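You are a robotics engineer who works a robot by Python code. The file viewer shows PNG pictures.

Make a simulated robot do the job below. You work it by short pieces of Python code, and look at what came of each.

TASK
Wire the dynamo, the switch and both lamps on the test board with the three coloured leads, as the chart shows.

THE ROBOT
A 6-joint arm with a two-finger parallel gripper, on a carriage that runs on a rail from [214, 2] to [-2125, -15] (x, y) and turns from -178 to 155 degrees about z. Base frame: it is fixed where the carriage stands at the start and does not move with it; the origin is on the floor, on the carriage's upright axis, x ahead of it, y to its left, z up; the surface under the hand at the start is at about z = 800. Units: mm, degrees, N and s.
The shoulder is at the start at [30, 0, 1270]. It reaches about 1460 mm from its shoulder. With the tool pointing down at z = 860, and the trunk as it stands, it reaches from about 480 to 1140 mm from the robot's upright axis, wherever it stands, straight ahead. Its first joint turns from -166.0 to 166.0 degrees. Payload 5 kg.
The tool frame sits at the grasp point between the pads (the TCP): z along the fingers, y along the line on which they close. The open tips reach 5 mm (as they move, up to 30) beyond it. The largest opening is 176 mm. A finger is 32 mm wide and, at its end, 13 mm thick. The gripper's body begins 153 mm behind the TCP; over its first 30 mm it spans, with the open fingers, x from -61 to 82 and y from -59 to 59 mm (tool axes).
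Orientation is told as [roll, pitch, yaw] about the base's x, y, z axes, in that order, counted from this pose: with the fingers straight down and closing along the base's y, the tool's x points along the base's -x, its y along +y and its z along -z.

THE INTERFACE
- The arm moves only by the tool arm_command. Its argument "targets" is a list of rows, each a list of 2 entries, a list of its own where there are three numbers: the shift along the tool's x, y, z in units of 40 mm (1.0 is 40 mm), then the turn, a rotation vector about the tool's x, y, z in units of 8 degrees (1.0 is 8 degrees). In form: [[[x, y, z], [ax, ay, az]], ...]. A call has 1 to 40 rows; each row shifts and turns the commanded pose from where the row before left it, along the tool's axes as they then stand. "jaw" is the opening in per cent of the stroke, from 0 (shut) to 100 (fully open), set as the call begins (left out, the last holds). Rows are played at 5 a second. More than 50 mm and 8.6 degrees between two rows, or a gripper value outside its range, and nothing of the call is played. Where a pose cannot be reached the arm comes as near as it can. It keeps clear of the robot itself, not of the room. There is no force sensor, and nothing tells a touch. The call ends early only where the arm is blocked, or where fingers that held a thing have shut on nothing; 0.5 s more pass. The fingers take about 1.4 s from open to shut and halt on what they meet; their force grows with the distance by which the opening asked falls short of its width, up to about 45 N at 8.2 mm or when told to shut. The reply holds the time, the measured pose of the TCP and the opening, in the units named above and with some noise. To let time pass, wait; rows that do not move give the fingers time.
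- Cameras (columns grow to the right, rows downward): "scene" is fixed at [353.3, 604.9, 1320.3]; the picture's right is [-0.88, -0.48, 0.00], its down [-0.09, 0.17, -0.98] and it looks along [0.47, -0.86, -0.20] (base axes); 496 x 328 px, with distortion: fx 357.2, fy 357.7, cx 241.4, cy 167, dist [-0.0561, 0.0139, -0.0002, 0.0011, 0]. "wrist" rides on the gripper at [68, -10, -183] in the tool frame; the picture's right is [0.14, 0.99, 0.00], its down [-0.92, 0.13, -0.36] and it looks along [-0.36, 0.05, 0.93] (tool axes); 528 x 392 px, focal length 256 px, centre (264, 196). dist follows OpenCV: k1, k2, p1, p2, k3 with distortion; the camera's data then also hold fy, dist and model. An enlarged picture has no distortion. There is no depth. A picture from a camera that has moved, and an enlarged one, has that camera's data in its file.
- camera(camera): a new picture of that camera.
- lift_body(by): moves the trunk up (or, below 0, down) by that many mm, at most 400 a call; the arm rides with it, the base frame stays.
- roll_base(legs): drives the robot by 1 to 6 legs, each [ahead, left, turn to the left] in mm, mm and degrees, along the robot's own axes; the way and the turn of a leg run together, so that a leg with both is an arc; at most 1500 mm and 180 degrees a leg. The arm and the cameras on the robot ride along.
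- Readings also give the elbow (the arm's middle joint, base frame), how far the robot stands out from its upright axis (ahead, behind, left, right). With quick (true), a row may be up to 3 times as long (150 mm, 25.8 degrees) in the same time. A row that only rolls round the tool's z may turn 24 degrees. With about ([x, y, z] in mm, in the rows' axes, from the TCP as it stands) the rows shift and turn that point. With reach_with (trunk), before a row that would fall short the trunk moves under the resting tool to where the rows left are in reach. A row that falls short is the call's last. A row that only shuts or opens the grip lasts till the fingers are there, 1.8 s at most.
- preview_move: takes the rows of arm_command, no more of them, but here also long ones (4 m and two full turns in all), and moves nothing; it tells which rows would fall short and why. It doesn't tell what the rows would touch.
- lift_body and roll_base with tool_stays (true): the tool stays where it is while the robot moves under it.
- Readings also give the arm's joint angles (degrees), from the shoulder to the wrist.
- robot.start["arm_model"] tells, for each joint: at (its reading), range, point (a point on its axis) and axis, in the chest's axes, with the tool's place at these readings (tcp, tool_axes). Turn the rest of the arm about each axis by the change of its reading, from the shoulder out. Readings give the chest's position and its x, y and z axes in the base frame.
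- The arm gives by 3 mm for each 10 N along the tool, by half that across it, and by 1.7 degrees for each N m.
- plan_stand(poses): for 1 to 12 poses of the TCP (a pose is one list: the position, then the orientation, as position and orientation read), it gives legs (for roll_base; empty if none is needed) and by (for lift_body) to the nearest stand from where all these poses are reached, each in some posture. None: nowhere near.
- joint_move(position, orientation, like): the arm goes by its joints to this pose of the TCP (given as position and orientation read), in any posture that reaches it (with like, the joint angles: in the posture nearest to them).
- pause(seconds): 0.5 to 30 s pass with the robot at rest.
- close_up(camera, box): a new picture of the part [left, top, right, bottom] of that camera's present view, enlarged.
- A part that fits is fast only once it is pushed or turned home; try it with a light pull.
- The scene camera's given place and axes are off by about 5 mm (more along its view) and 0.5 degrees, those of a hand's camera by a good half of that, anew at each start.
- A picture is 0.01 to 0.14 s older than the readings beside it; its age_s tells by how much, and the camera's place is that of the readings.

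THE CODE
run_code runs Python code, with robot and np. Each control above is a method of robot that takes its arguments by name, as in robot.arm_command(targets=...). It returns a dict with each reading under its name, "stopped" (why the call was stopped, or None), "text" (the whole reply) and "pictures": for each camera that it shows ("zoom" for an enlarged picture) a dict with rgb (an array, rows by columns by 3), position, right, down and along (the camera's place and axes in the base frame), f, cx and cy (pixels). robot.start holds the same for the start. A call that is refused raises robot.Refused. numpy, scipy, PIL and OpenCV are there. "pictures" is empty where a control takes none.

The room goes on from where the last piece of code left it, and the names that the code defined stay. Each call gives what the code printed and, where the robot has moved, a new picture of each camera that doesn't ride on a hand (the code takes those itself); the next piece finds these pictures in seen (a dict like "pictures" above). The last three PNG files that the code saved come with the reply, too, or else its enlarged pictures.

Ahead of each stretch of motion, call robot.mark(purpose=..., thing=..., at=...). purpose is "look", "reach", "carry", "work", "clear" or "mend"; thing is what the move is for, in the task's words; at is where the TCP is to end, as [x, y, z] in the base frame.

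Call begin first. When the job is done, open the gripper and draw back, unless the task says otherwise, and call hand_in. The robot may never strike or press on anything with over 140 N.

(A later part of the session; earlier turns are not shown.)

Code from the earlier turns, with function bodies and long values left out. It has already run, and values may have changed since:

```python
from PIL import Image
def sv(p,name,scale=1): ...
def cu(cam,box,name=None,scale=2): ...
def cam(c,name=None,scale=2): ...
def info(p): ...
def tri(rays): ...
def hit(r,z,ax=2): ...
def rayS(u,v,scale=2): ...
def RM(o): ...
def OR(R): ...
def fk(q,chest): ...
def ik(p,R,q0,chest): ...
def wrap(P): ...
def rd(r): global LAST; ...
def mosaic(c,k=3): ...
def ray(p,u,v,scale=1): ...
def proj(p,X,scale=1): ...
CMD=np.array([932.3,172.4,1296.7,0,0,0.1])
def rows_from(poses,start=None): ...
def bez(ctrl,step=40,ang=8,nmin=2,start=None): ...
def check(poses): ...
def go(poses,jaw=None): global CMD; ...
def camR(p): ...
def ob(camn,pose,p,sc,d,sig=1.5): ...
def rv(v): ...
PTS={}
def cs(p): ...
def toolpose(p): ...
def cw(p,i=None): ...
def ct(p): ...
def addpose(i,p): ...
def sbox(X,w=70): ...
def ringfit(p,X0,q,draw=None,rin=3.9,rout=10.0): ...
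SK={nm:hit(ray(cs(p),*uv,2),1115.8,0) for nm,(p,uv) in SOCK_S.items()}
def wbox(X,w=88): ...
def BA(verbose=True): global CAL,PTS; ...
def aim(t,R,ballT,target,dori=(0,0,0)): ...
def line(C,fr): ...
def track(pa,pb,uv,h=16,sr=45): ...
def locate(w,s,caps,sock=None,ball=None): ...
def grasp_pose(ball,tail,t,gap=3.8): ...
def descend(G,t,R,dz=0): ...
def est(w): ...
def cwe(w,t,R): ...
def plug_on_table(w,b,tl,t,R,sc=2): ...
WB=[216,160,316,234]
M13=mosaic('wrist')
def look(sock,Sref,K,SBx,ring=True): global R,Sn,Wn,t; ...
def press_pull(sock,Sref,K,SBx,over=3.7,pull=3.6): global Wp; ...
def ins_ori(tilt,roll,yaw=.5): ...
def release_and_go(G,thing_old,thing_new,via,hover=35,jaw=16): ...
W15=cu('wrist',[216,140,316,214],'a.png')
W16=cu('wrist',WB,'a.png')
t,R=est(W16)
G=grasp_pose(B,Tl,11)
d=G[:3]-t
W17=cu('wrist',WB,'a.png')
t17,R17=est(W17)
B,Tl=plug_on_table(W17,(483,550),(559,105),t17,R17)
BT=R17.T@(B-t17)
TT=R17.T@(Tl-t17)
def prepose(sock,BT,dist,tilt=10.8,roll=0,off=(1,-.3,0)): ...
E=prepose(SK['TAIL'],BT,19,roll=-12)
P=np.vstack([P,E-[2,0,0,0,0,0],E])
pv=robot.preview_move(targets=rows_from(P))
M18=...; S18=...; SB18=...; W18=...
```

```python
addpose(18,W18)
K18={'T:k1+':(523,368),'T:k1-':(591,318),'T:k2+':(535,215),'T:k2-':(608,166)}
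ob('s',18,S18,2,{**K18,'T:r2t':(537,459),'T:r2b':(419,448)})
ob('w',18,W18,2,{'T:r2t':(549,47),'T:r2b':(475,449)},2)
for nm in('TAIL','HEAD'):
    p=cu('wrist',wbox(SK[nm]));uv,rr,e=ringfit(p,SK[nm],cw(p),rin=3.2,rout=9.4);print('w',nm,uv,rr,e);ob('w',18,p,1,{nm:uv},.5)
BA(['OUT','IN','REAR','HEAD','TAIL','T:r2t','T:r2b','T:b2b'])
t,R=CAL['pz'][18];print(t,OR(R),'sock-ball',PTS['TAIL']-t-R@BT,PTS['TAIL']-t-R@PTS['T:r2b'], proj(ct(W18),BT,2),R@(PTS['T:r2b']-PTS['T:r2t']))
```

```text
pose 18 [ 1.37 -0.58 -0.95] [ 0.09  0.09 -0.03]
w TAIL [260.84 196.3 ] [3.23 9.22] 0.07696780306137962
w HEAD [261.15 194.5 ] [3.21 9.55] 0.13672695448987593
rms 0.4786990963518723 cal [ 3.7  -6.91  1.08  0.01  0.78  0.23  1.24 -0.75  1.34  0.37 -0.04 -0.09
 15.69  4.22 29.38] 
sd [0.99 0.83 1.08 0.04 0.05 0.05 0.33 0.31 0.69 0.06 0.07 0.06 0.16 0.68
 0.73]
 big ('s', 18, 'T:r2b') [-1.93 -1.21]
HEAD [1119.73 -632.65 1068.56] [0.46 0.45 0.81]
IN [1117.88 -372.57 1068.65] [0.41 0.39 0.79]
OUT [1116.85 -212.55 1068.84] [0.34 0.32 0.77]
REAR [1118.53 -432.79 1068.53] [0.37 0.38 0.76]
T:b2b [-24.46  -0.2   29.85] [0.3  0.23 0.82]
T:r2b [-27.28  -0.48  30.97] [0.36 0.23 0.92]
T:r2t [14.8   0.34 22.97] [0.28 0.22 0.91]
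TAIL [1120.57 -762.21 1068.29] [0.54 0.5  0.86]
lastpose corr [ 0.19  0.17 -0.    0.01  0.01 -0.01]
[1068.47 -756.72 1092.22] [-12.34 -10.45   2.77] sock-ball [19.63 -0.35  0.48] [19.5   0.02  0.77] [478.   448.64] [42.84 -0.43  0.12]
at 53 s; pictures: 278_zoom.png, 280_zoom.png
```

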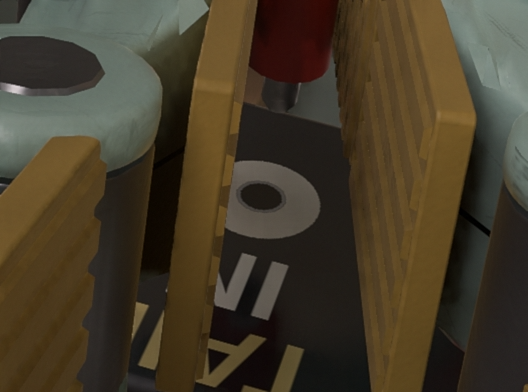

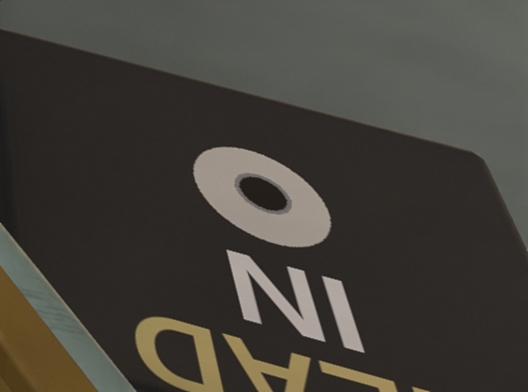

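```python
BT=PTS['T:r2b'].copy()
robot.mark(purpose='work',thing='red lead into tail lamp IN',at=[1095,-757,1093])
go([CMD+[d,-.6,.9,0,0,.8] for d in (6,11.3,13.7,14.5)])
look('TAIL',S18,K18,SB18)
```

```text
{'stopped': None, 'time': 54.5, 'position': [1084.3, -757.9, 1092.6], 'orientation': [-12.2, -10.5, 3.4], 'grip_width': 12.8, 'joint angles': [41.3, 59.6, 0.0, 41.5, -1.7, 62.9, -43.0], 'chest position': [196.7, 2.5, 1170.2], 'robot x, y, heading': [195.8, 1.8, -0.1]}
cmd [1082.69 -756.84 1093.65  -12.21  -10.56    3.57] meas-cmd [ 1.61 -1.06 -1.05] [ 0.01  0.06 -0.17]
ring [483.98 587.22] [2.91 9.4 ] 0.16
tool [1084.11 -758.22 1092.8 ] [-12.27 -10.46   3.49] vs read [-0.4   0.03 -0.08] maxres 0.9 tool-cmd [ 1.42 -1.38 -0.86]
sock-ball [3.78 1.08 0.19]
at 55 s; pictures: scene, a.png, b.png
```

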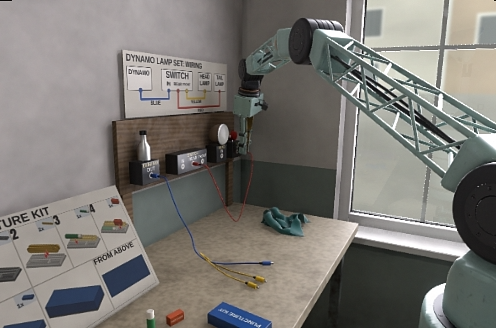

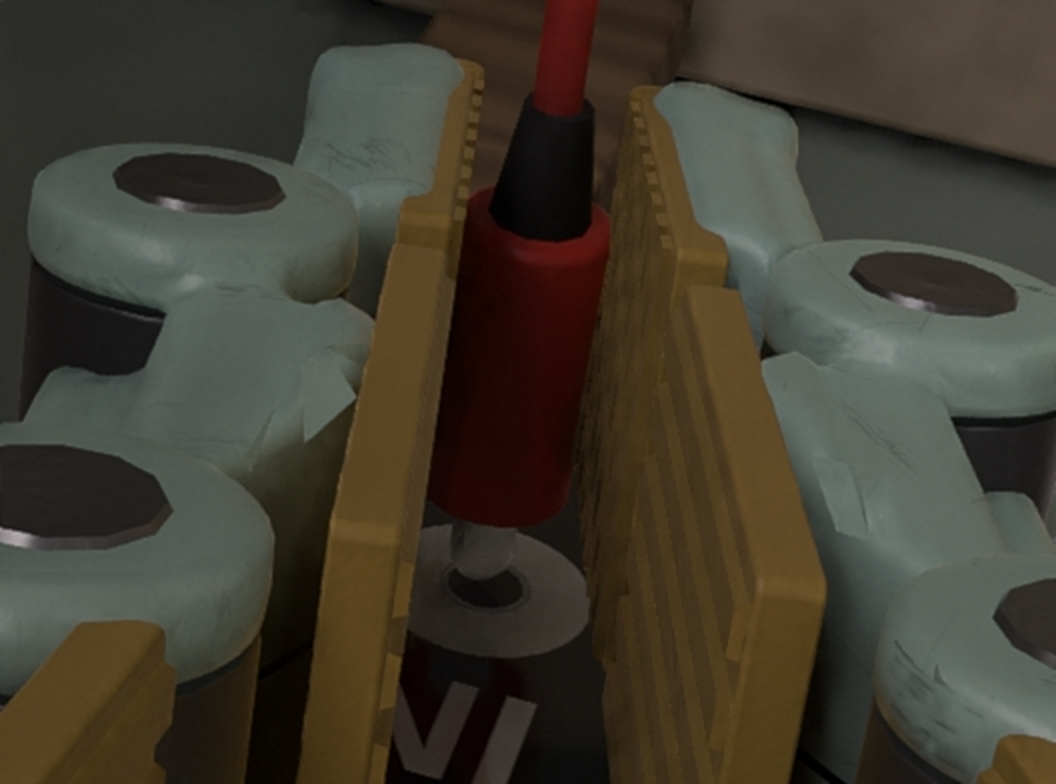

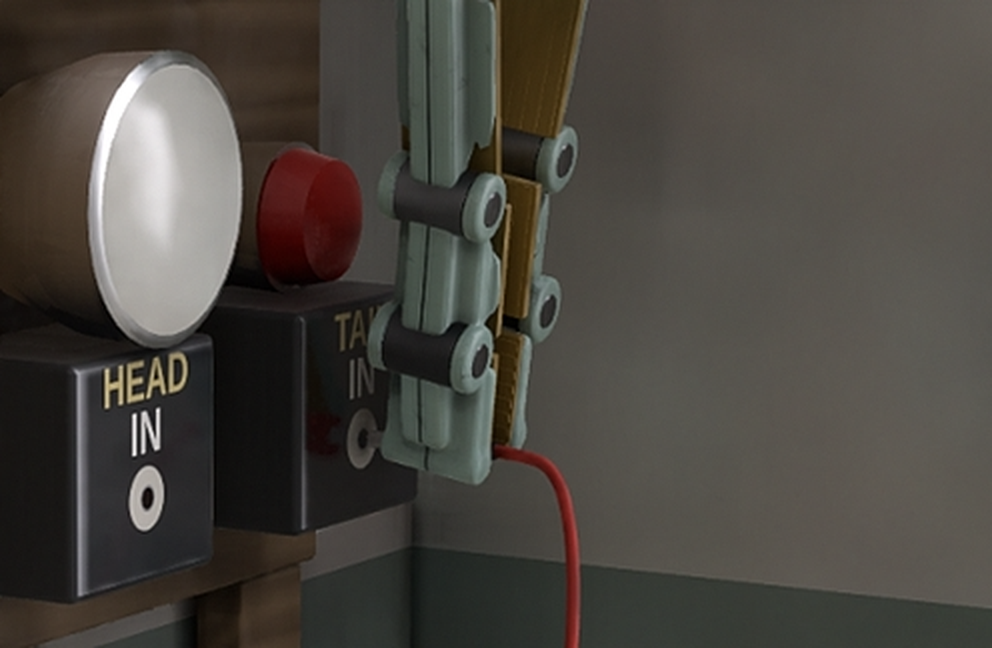

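```python
go([CMD+[d,.85,.3,0,0,0] for d in (.8,3,5.5)])
look('TAIL',S18,K18,SB18,False)
```

```text
{'stopped': None, 'time': 55.5, 'position': [1088.0, -757.2, 1092.5], 'orientation': [-12.4, -10.4, 3.4], 'grip_width': 12.8, 'joint angles': [41.0, 60.1, 0.0, 40.3, -1.9, 63.6, -42.6], 'chest position': [195.8, 1.8, 1170.3], 'robot x, y, heading': [195.7, 1.8, -0.1]}
cmd [1088.19 -755.99 1093.95  -12.21  -10.56    3.57] meas-cmd [-0.19 -1.21 -1.45] [-0.19  0.16 -0.17]
tool [1087.83 -756.76 1093.06] [-12.44 -10.37   3.45] vs read [0.2  0.08 0.22] maxres 0.7 tool-cmd [-0.35 -0.77 -0.89]
sock-ball [ 0.1  -0.27 -0.04]
at 56 s; pictures: scene, a.png, b.png
```

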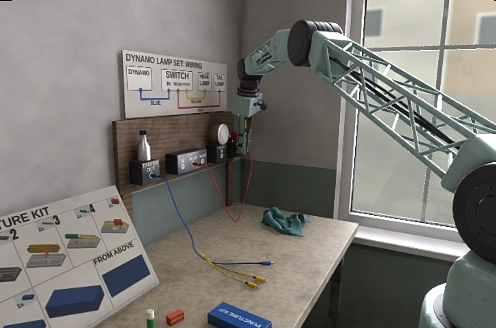

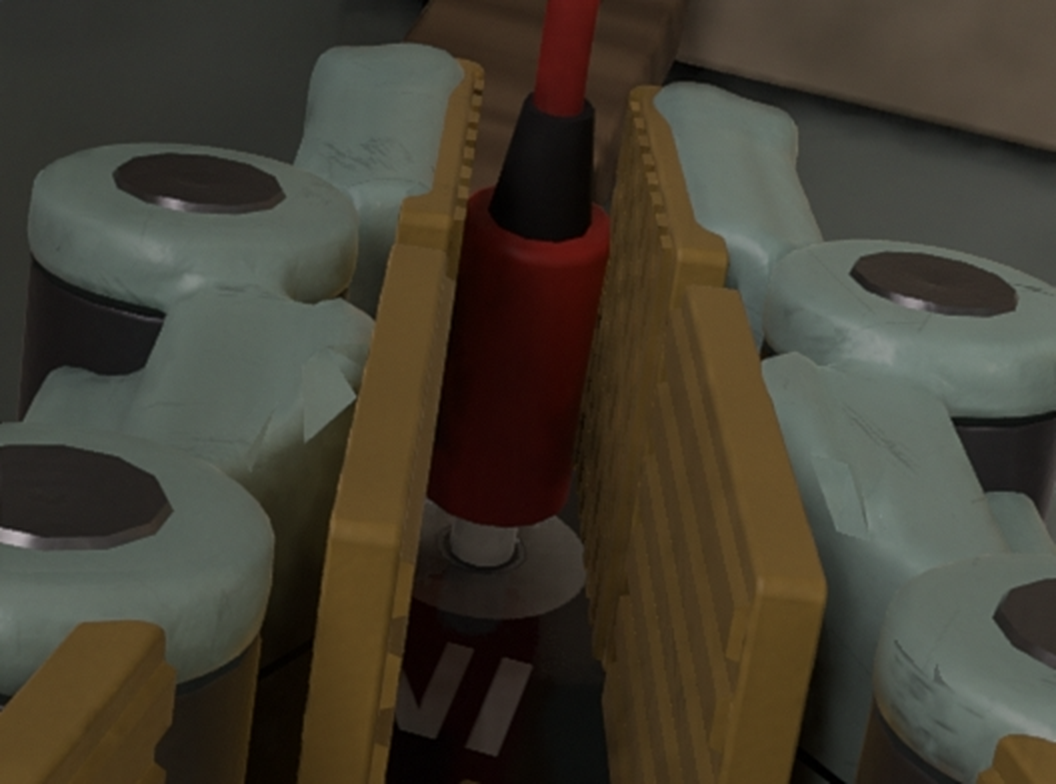

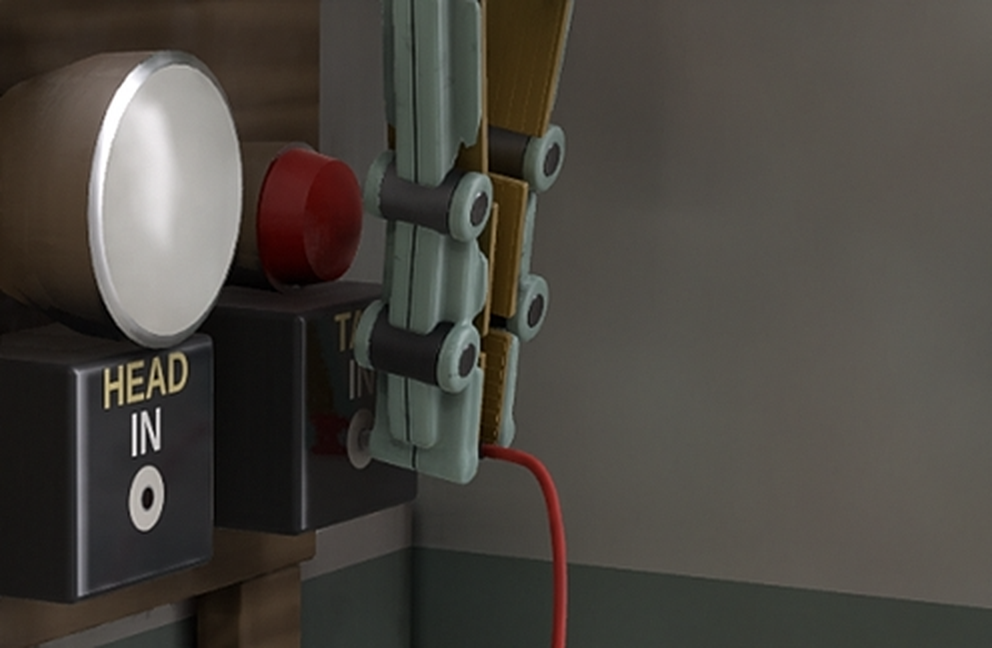

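```python
press_pull('TAIL',S18,K18,SB18)
S19=cu('scene',[195,240,285,299],'b.png')
```

```text
seat 1094.7433563021784 10.257668725921121
{'stopped': None, 'time': 56.8, 'position': [1094.5, -758.6, 1094.2], 'orientation': [-12.2, -9.8, 3.4], 'grip_width': 12.8, 'joint angles': [40.6, 61.7, 0.0, 36.7, -2.3, 66.2, -42.2], 'chest position': [195.4, 1.8, 1170.3], 'robot x, y, heading': [195.7, 1.8, -0.1]}
cmd [1098.44 -755.99 1093.95  -12.21  -10.56    3.57] meas-cmd [-3.94 -2.61  0.25] [ 0.01  0.76 -0.17]
tool [1095.59 -757.25 1093.3 ] [-12.2   -9.75   3.41] vs read [ 0.12  0.14 -0.61] maxres 0.8 tool-cmd [-2.85 -1.25 -0.65]
sock-ball [-7.38  0.13  0.09]
{'stopped': None, 'time': 57.7, 'position': [1094.2, -758.5, 1093.7], 'orientation': [-12.5, -10.7, 3.5], 'grip_width': 12.8, 'joint angles': [40.8, 60.5, 0.0, 39.4, -1.9, 63.7, -42.3], 'chest position': [197.2, 1.3, 1170.1], 'robot x, y, heading': [196.0, 1.8, -0.1]}
cmd [1091.14 -755.99 1093.95  -12.21  -10.56    3.57] meas-cmd [ 3.06 -2.51 -0.25] [-0.29 -0.14 -0.07]
tool [1095.41 -757.53 1092.9 ] [-12.54 -10.64   3.45] vs read [ 0.74  0.47 -0.58] maxres 1.0 tool-cmd [ 4.27 -1.54 -1.06]
sock-ball [-7.6   0.55 -0.04]
shift of face / plug px [-1.67  3.25] [-0.32 -0.11]
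at 58 s; pictures: scene, c.png, a.png, b.png
```

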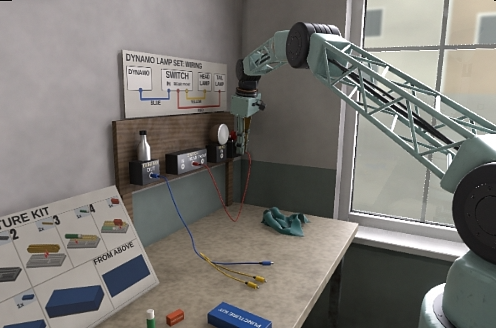

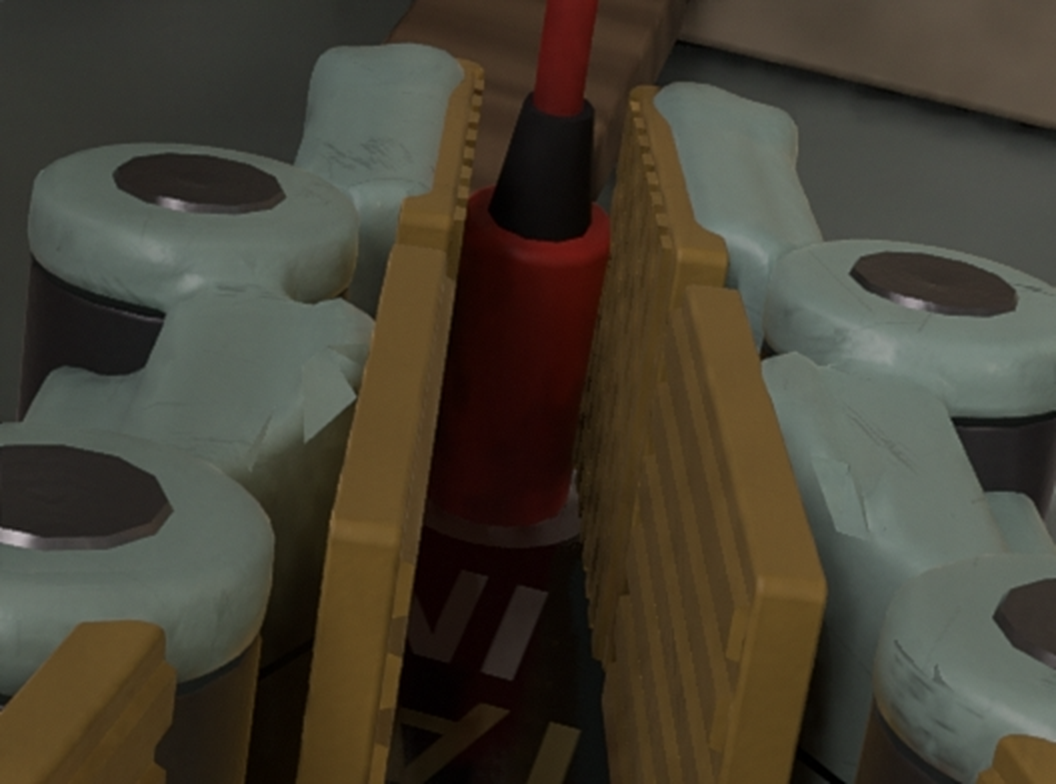

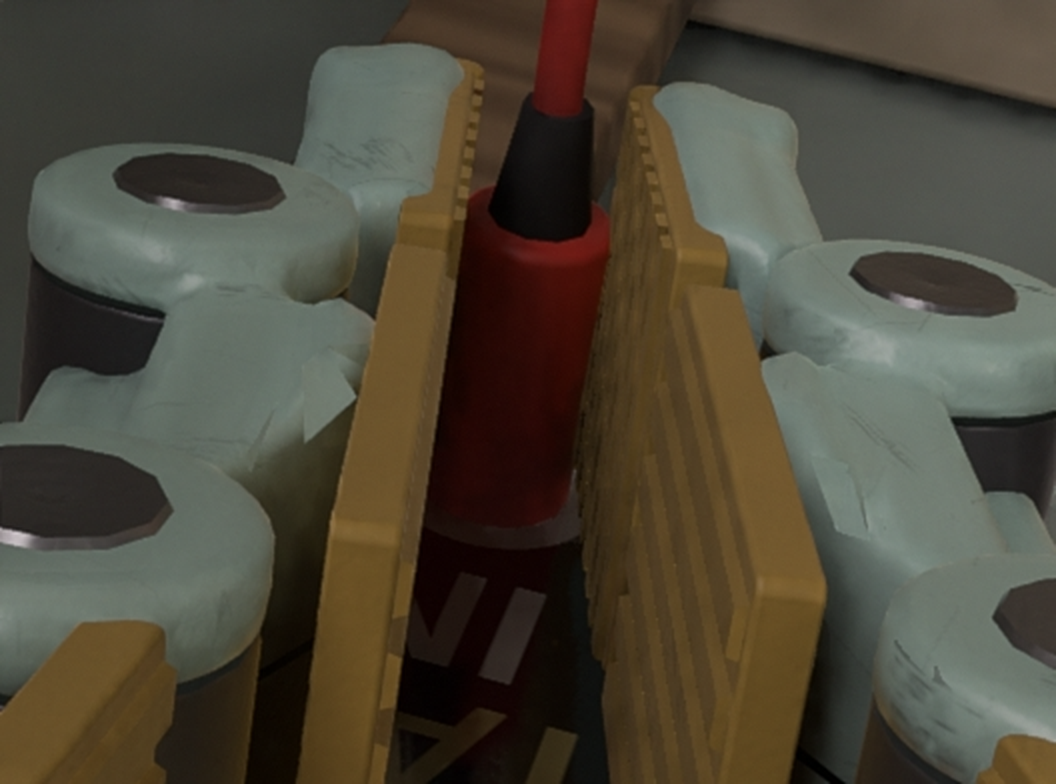

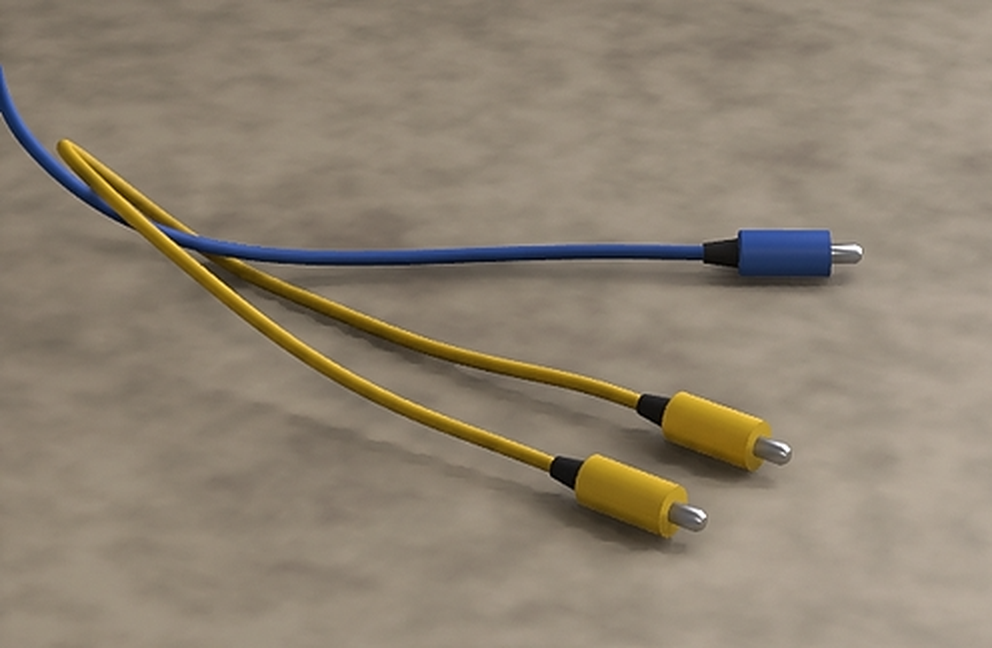

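```python
B=hit(ray(cs(S19),696,519,2),805.8);Tl=hit(ray(cs(S19),554,465,2),805.6);print(B,Tl,np.linalg.norm(B-Tl))
B1=hit(ray(cs(S19),781,453,2),805.8);T1=hit(ray(cs(S19),641,402,2),805.6);print(B1,T1)
G=grasp_pose(B,Tl,14,gap=4.2);print(G)
for dy in (0,3,6): print(dy,ik(G[:3],RM(G[3:]+[0,0,dy]),[18,44,0,120,-5,30,172],np.array(LAST['chest position'])))
# lamp overlay
from PIL import ImageDraw
th=np.linspace(0,2*np.pi,40)
def overlay(p,q,sc,name,crop=None):
    im=Image.fromarray(p['rgb']).resize((p['rgb'].shape[1]*sc,p['rgb'].shape[0]*sc),Image.LANCZOS);d=ImageDraw.Draw(im)
    for dx,r,col in((7,42,'lime'),(16,1,'red'),(14,20,'cyan')):
        for u,v in proj(q,PTS['HEAD']+np.c_[-dx+0*th,r*np.cos(th),88+r*np.sin(th)],sc): d.ellipse([u-1.5,v-1.5,u+1.5,v+1.5],fill=col)
    (im.crop(crop) if crop else im).save(name)
overlay(S18,cs(S18),2,'a.png',(0,0,500,600));overlay(M18,cw(M18,18),1,'b.png',(1000,700,1584,1176));overlay(M13,cw(M13,13),1,'c.png',(0,500,400,1000))
```

```text
[ 733.58 -197.27  805.8 ] [ 776.65 -202.7   805.6 ] 43.40908506244076
[ 728.56 -236.82  805.8 ] [ 771.77 -242.34  805.6 ]
[ 766.7  -201.45  831.02    0.    -14.    172.82]
0 (array([ 18.97,  45.01,   0.  , 120.19,  -5.91,  28.64, 173.75]), np.float64(8.741652657910344e-11))
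3 (array([ 18.61,  44.98,   0.  , 120.31,  -7.26,  28.47, 172.38]), np.float64(1.1781830184510048e-10))
6 (array([ 18.25,  44.94,   0.  , 120.46,  -8.62,  28.27, 171.02]), np.float64(3.4931563865376027e-13))
at 58 s; pictures: a.png, b.png, c.png
```

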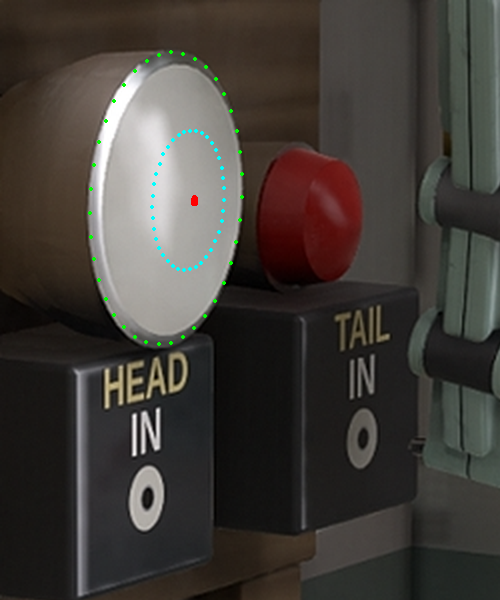

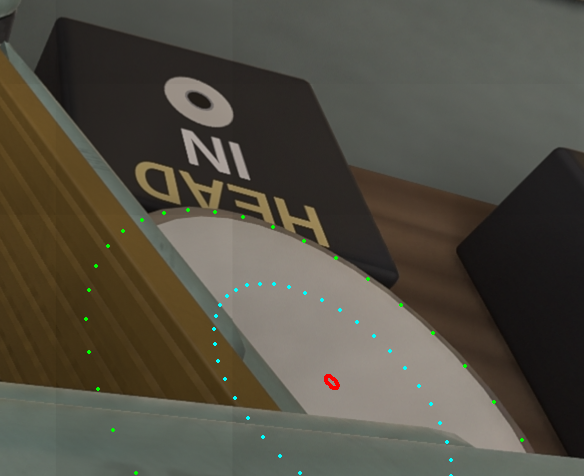

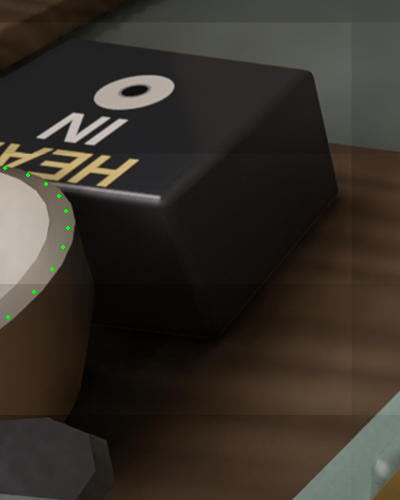

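```python
def grasp_pose2(B,Tl,tilt,gap=3.8,roll=0,dyaw=0):
    G=grasp_pose(B,Tl,tilt,gap);h=G[5];mid=np.r_[(B[:2]+Tl[:2])/2,805.7]
    Q=rv([0,0,dyaw])@rv(np.array([np.cos(np.radians(h)),np.sin(np.radians(h)),0])*roll)
    o=OR(Q@RM(G[3:]));p=mid+Q@(G[:3]-mid);p[2]+=abs(np.sin(np.radians(roll)))*12
    return np.r_[p,o]
for ro in (-4,-3,3,4):
    G=grasp_pose2(B,Tl,14,5,ro);print(ro,G,ik(G[:3],RM(G[3:]),[18,44,0,120,-5,30,172],np.array(LAST['chest position']))[0],ik(G[:3]+[0,0,100],RM(G[3:]),[18,44,0,120,-5,30,172],np.array(LAST['chest position']))[0])
```

```text
-4 [ 767.27 -203.3   831.8    -4.12  -13.97  173.81] [ 21.02  45.22   0.   119.38   0.91  29.94 164.83] [ 21.02  36.77   0.   118.71   0.72  39.06 165.06]
-3 [ 767.33 -202.86  831.62   -3.09  -13.98  173.56] [ 20.51  45.16   0.   119.57  -0.73  29.58 166.99] [ 20.51  36.69   0.   118.89  -0.58  38.72 166.81]
3 [ 767.66 -200.23  831.62    3.09  -13.98  172.07] [ 17.39  44.91   0.   120.54 -11.28  28.31 180.75] [ 17.39  36.35   0.   119.86  -8.78  37.42 177.79]
4 [ 767.71 -199.8   831.8     4.12  -13.97  171.82] [ 16.86  44.89   0.   120.67 -13.1   28.26 183.12] [ 16.86  36.32   0.   119.99 -10.2   37.33 179.67]
at 58 s; pictures: none, as the robot has not moved
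```

```python
G=grasp_pose2(B,Tl,14,5,-3);G[5]-=360
Pz=release_and_go(G,'red lead','yellow lead',[[850,-560,1130,-6,-12,-75]])
W20=cu('wrist',[216,140,316,214],'a.png');t,R=est(W20)
M20=mosaic('wrist');sv(M20,'b.png')
```

```text
{'stopped': None, 'time': 58.4, 'position': [1095.4, -756.3, 1092.5], 'orientation': [-12.2, -10.5, 3.2], 'grip_width': 28.2, 'joint angles': [40.8, 60.9, 0.0, 38.5, -1.7, 64.7, -42.3], 'chest position': [196.7, 1.7, 1170.1], 'robot x, y, heading': [195.7, 1.8, -0.1]}
cmd [1093.54 -755.99 1093.95  -12.21  -10.56    3.57] meas-cmd [ 1.86 -0.31 -1.45] [ 0.01  0.06 -0.37]
n 28 min [ 20.56  35.28   0.    39.37 -18.07  32.47 -42.84   0.  ] max [ 40.94  60.01   0.   119.67  -0.65  64.61 166.76   0.  ] end [ 20.56  42.18   0.   119.67  -0.65  32.47 166.76   0.  ]
every row is in reach
{'stopped': None, 'time': 64.5, 'position': [766.5, -201.8, 865.9], 'orientation': [-3.1, -14.3, 173.3], 'grip_width': 28.2, 'joint angles': [20.5, 42.3, 0.0, 119.3, -0.9, 32.9, 167.4], 'chest position': [197.8, 2.4, 1169.8], 'robot x, y, heading': [195.8, 1.9, -0.1]}
cmd [ 765.83 -202.56  865.62   -3.14  -13.98 -186.34] meas-cmd [0.67 0.76 0.28] [ 0.04 -0.32 -0.36]
at 64 s; pictures: scene, c.png, a.png, b.png
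```

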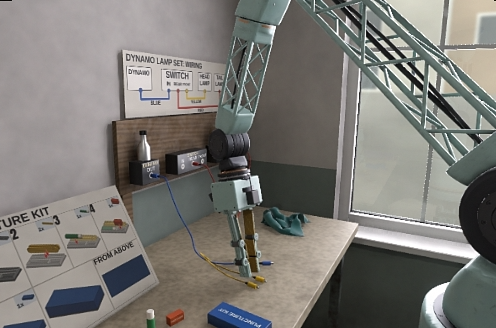

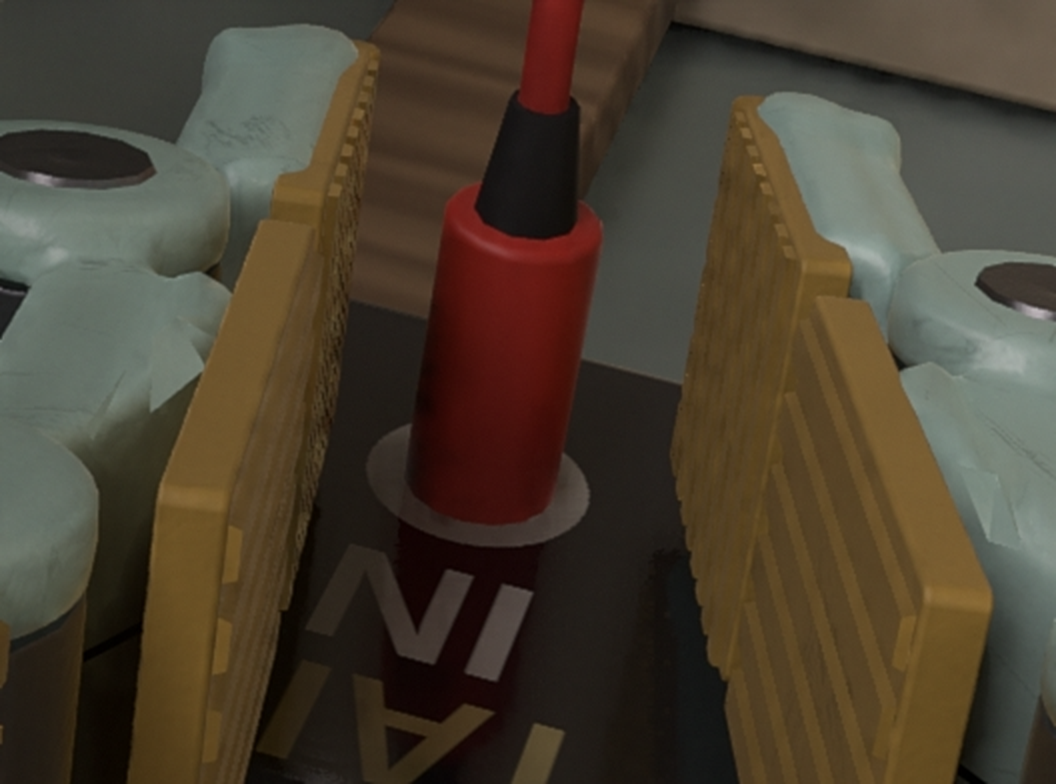

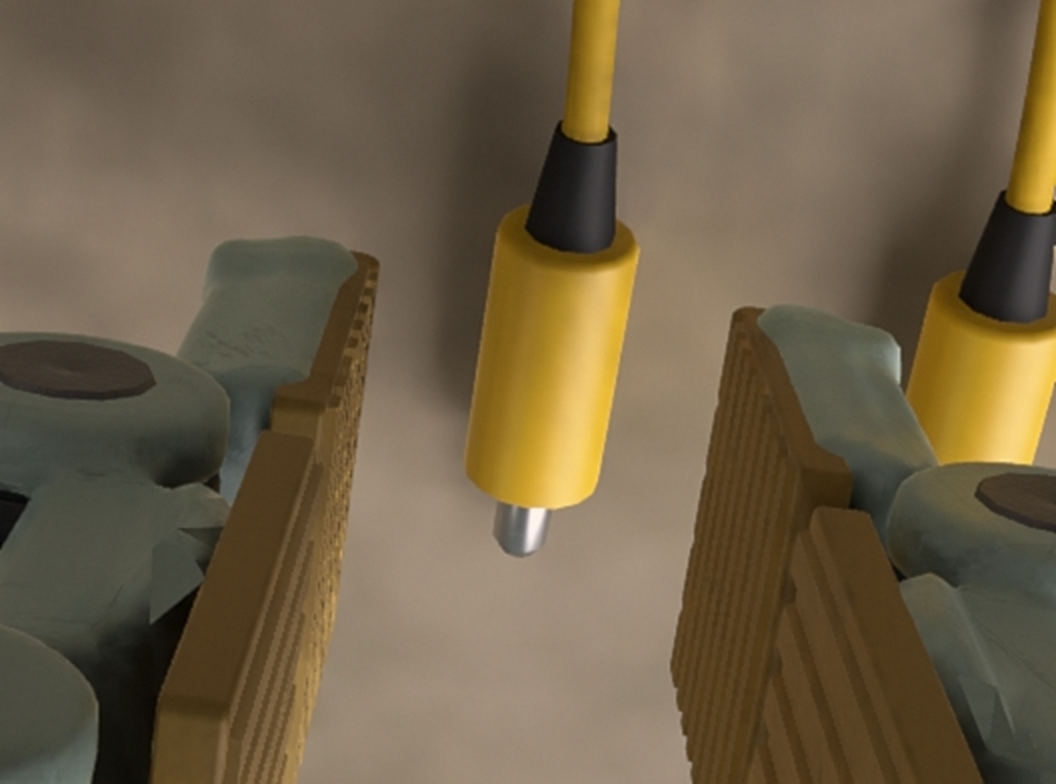

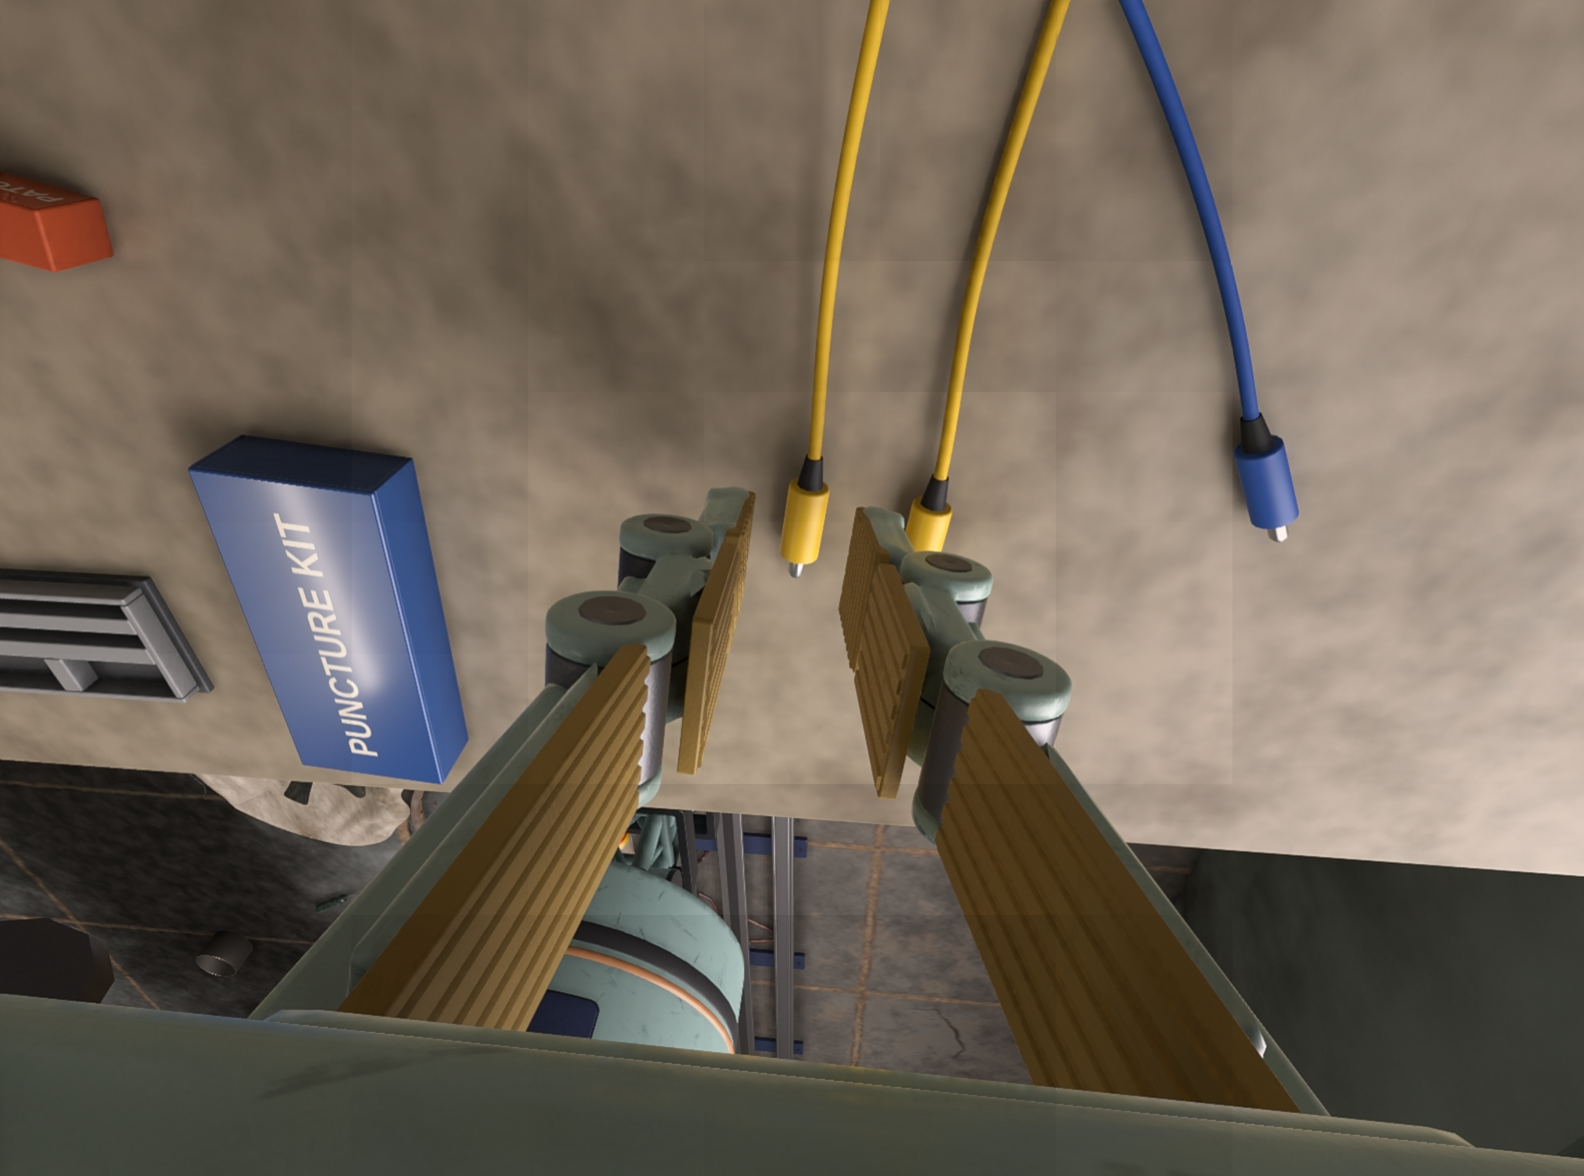

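```python
B,Tl=plug_on_table(W20,(521,530),(587,133),t,R);G=grasp_pose2(B,Tl,14,4.5,-3);print(G,t)
P=np.array(descend(G,t,R,-.3))+[-1,.2,0,0,0,0]
go(P)
W21=cu('wrist',WB,'a.png');t,R=est(W21);print(t)
```

```text
plug [ 732.24 -196.57  805.8 ] [ 774.54 -202.01  805.6 ] len 42.64664128930771
[ 765.1  -202.13  831.62   -3.09  -13.98  173.41] [ 766.14 -202.16  865.19]
{'stopped': None, 'time': 65.6, 'position': [764.8, -202.5, 832.6], 'orientation': [-3.0, -14.0, 173.4], 'grip_width': 28.2, 'joint angles': [20.7, 45.0, 0.0, 119.7, -0.9, 29.7, 167.1], 'chest position': [197.7, 2.4, 1169.8], 'robot x, y, heading': [195.8, 1.8, -0.1]}
cmd [ 763.78 -202.34  831.75   -3.14  -13.98 -186.33] meas-cmd [ 1.02 -0.16  0.85] [ 0.14 -0.02 -0.27]
[ 764.84 -202.59  832.87]
at 66 s; pictures: scene, a.png
```

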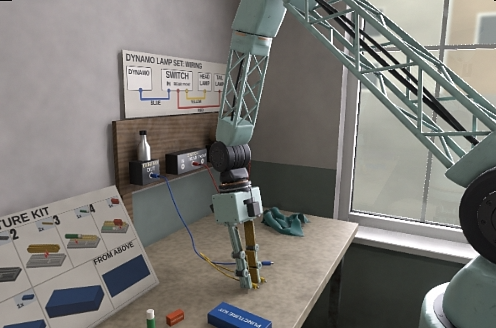

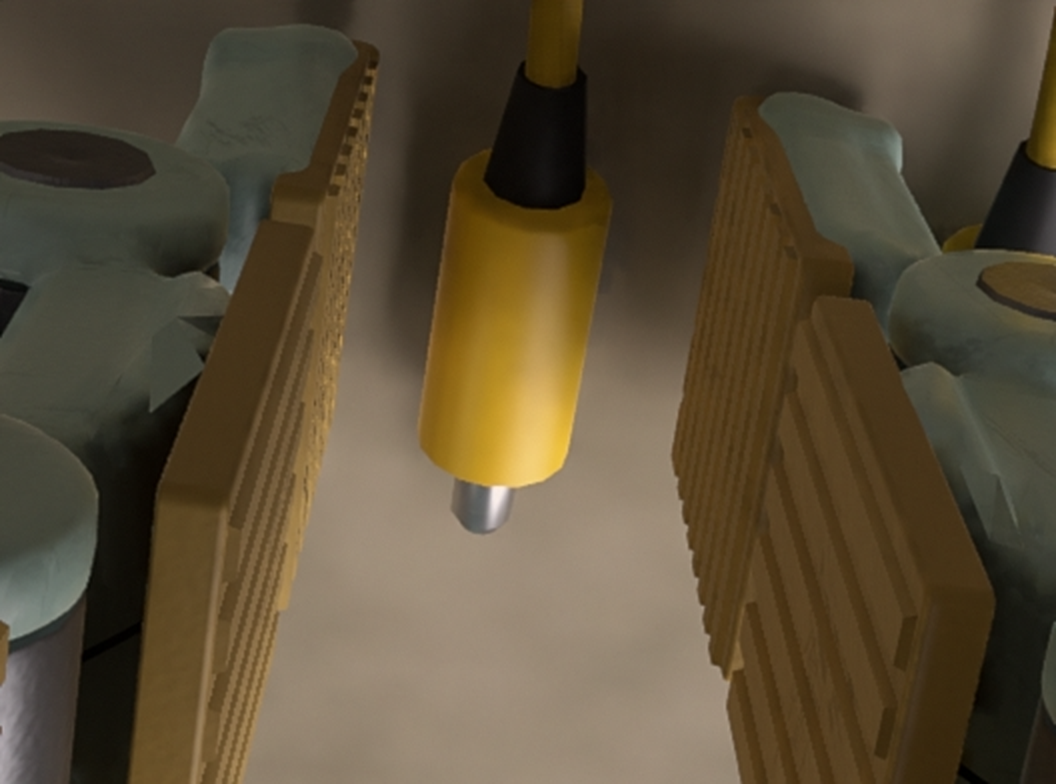

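```python
B,Tl=plug_on_table(W21,(481,504),(553,73),t,R);G=grasp_pose2(B,Tl,14,5.5,-3);d=G[:3]-t;print(d)
go([CMD+np.r_[d[:2]*.8,d[2]*.8,0,0,0]],jaw=0)
W22=cu('wrist',WB,'a.png');t22,R22=est(W22);print(t22); S22=cu('scene',[212,252,282,298],'b.png')
```

```text
plug [ 733.28 -196.34  805.8 ] [ 775.77 -201.9   805.6 ] len 42.85141420545942
[ 2.38  0.48 -1.25]
{'stopped': None, 'time': 66.3, 'position': [766.9, -202.8, 831.2], 'orientation': [-3.0, -14.1, 173.5], 'grip_width': 12.7, 'joint angles': [20.5, 45.2, 0.0, 119.6, -1.1, 29.7, 167.4], 'chest position': [197.8, 2.2, 1169.8], 'robot x, y, heading': [195.8, 1.8, -0.1]}
cmd [ 765.69 -201.96  830.75   -3.14  -13.98 -186.33] meas-cmd [ 1.21 -0.84  0.45] [ 0.14 -0.12 -0.17]
[ 766.6  -202.5   830.98]
at 66 s; pictures: scene, a.png, b.png
```

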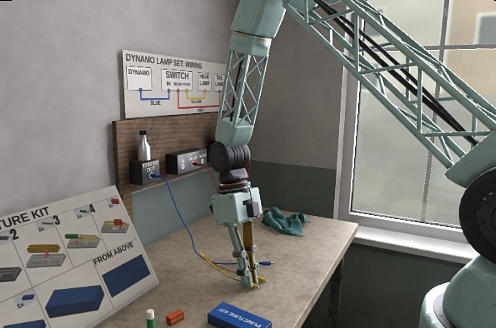

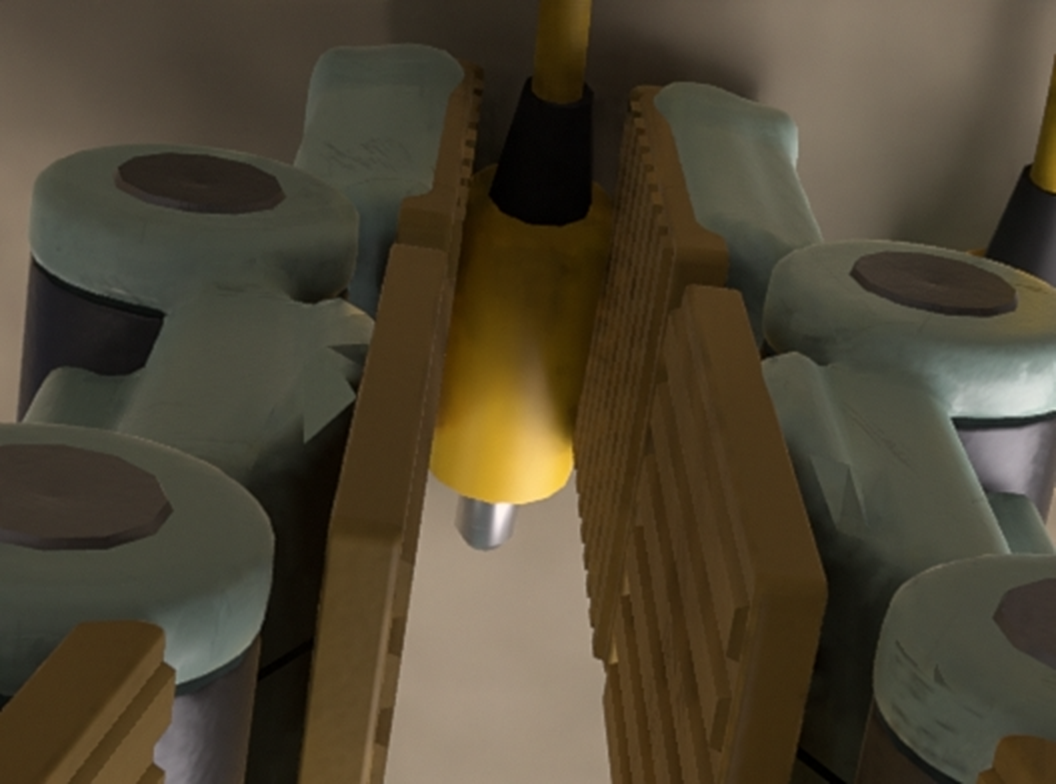

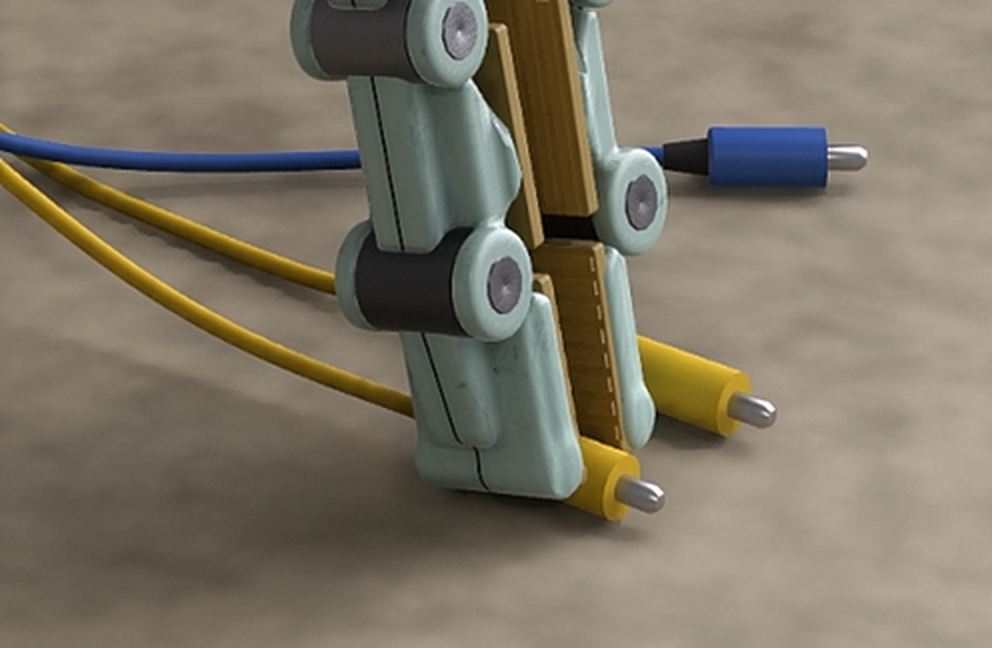

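```python
B,Tl=plug_on_table(W22,(485,520),(560,90),t22,R22);BT=R22.T@(B-t22);TT=R22.T@(Tl-t22);print(BT,TT)
E=prepose(PTS['HEAD'],BT,19,tilt=13.9,roll=0,off=(.7,-.6,-.3));print(E)
P=bez([CMD+[5,-15,150,1,0,0],[830,-470,1090,0,-14,-85],E-[120,-10,-5,0,0,0],E-[8,0,0,0,0,0]])
P=np.vstack([P,E-[2,0,0,0,0,0],E]);check(P);print(P[::2])
pv=robot.preview_move(targets=rows_from(P));print(pv['text'])
PY=P
if 'every row' in pv['text']:
    robot.mark(purpose='carry',thing='yellow lead',at=E[:3].tolist())
    go(PY[:17])
    cu('scene',[150,140,330,305],'a.png');cu('wrist',WB,'b.png')
```

```text
plug [ 734.72 -196.82  805.8 ] [ 777.08 -202.5   805.6 ] len 42.741124757205654
[-25.22  -0.32  32.35] [16.27 -0.02 22.11]
[1067.77 -632.01 1094.21    0.    -13.9     0.5 ]
n 29 min [ 20.67  32.06   0.    59.55 -22.27  30.95 -45.58   0.  ] max [ 41.05  51.18   0.   119.64  10.77  59.02 166.65   0.  ] end [ 39.88  51.18   0.    59.55  10.46  59.02 -44.97   0.  ]
[[ 766.55 -204.87  847.95   -3.02  -13.98 -185.83]
 [ 774.92 -234.82  909.46   -2.48  -13.98 -175.65]
 [ 787.23 -274.7   952.49   -2.01  -13.98 -160.12]
 [ 800.3  -312.62  982.35   -1.65  -13.98 -144.58]
 [ 814.34 -349.38 1005.84   -1.34  -13.98 -129.04]
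 [ 829.49 -385.23 1025.24   -1.08  -13.97 -113.49]
 [ 845.92 -420.32 1041.6    -0.84  -13.97  -97.95]
 [ 863.88 -454.72 1055.52   -0.64  -13.96  -82.41]
 [ 883.76 -488.49 1067.35   -0.46  -13.95  -66.87]
 [ 906.17 -521.67 1077.28   -0.3   -13.94  -51.32]
 [ 932.23 -554.3  1085.37   -0.17  -13.93  -35.78]
 [ 964.52 -586.51 1091.5    -0.07  -13.92  -20.23]
 [1013.26 -618.94 1095.     -0.01  -13.91   -4.69]
 [1059.77 -632.01 1094.21    0.    -13.9     0.5 ]
 [1067.77 -632.01 1094.21    0.    -13.9     0.5 ]]
every row is in reach
{'stopped': None, 'time': 70.2, 'position': [884.5, -489.3, 1069.2], 'orientation': [-0.2, -13.9, -66.8], 'grip_width': 12.7, 'joint angles': [33.7, 32.6, 0.0, 102.3, -13.9, 34.3, 43.9], 'chest position': [197.8, 2.4, 1169.8], 'robot x, y, heading': [195.8, 1.8, -0.1]}
cmd [ 883.76 -488.49 1067.35   -0.46  -13.95  -66.87] meas-cmd [ 0.74 -0.81  1.85] [0.26 0.05 0.07]
at 70 s; pictures: scene, a.png, b.png
```

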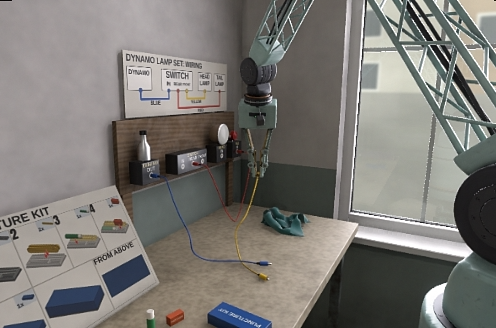

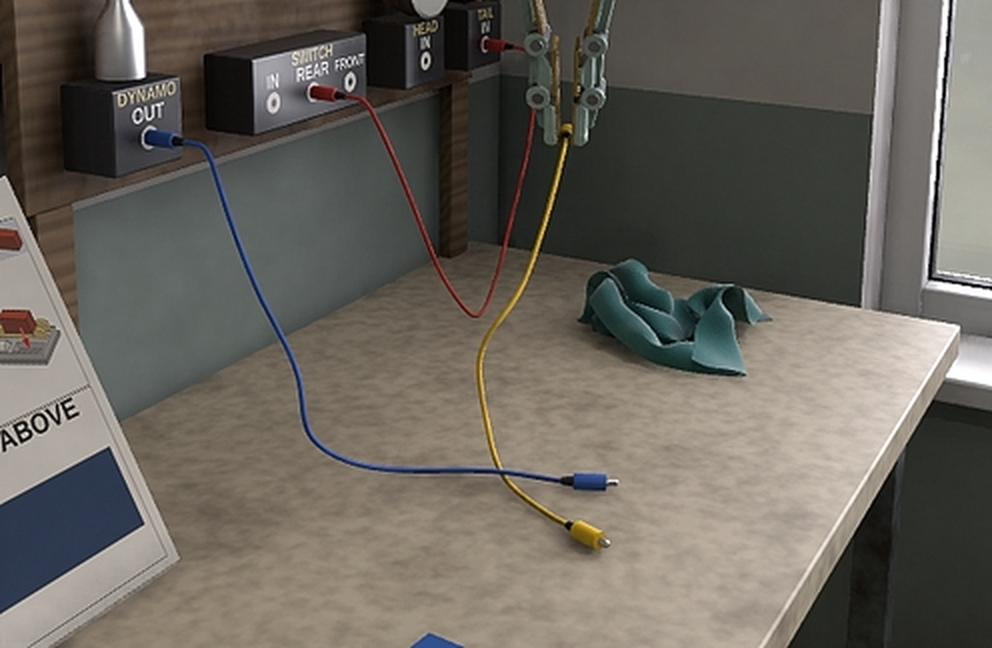

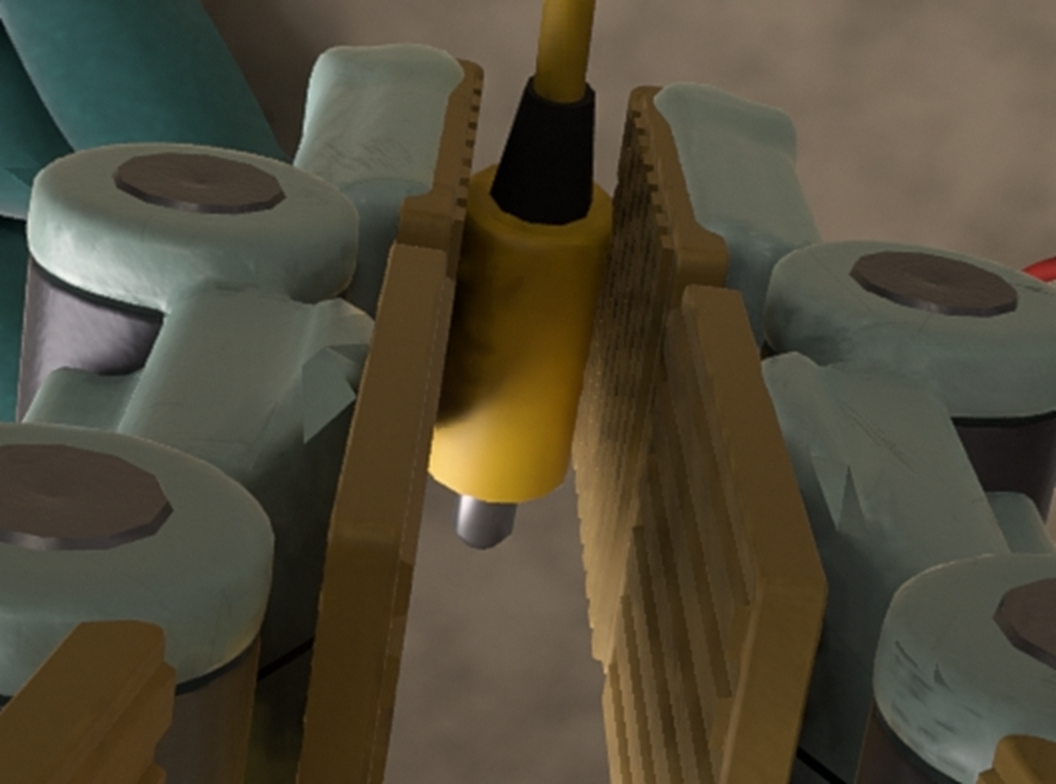

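```python
rest=np.vstack([CMD,PY[17:]])
# finer steps while the free end is dragged
out=[]
for a,b in zip(rest[:-1],rest[1:]):
    n=int(np.ceil(np.linalg.norm(b[:3]-a[:3])/28));out+=[a+(b-a)*(k+1)/n for k in range(n)]
go(out)
W23=cu('wrist',[212,165,322,247],'a.png'); SB23=sbox(E[:3]+[0,0,15]); S23=cu('scene',SB23,'b.png'); cu('scene',[150,140,330,305],'c.png');
```

```text
{'stopped': None, 'time': 73.7, 'position': [1067.5, -630.8, 1094.9], 'orientation': [0.4, -13.8, 0.2], 'grip_width': 12.7, 'joint angles': [39.9, 51.3, 0.0, 59.2, 10.4, 59.3, -44.6], 'chest position': [197.9, 2.2, 1169.8], 'robot x, y, heading': [195.8, 1.8, -0.1]}
cmd [1067.77 -632.01 1094.21    0.    -13.9     0.5 ] meas-cmd [-0.27  1.21  0.69] [ 0.4  0.1 -0.3]
at 74 s; pictures: scene, a.png, b.png, c.png
```

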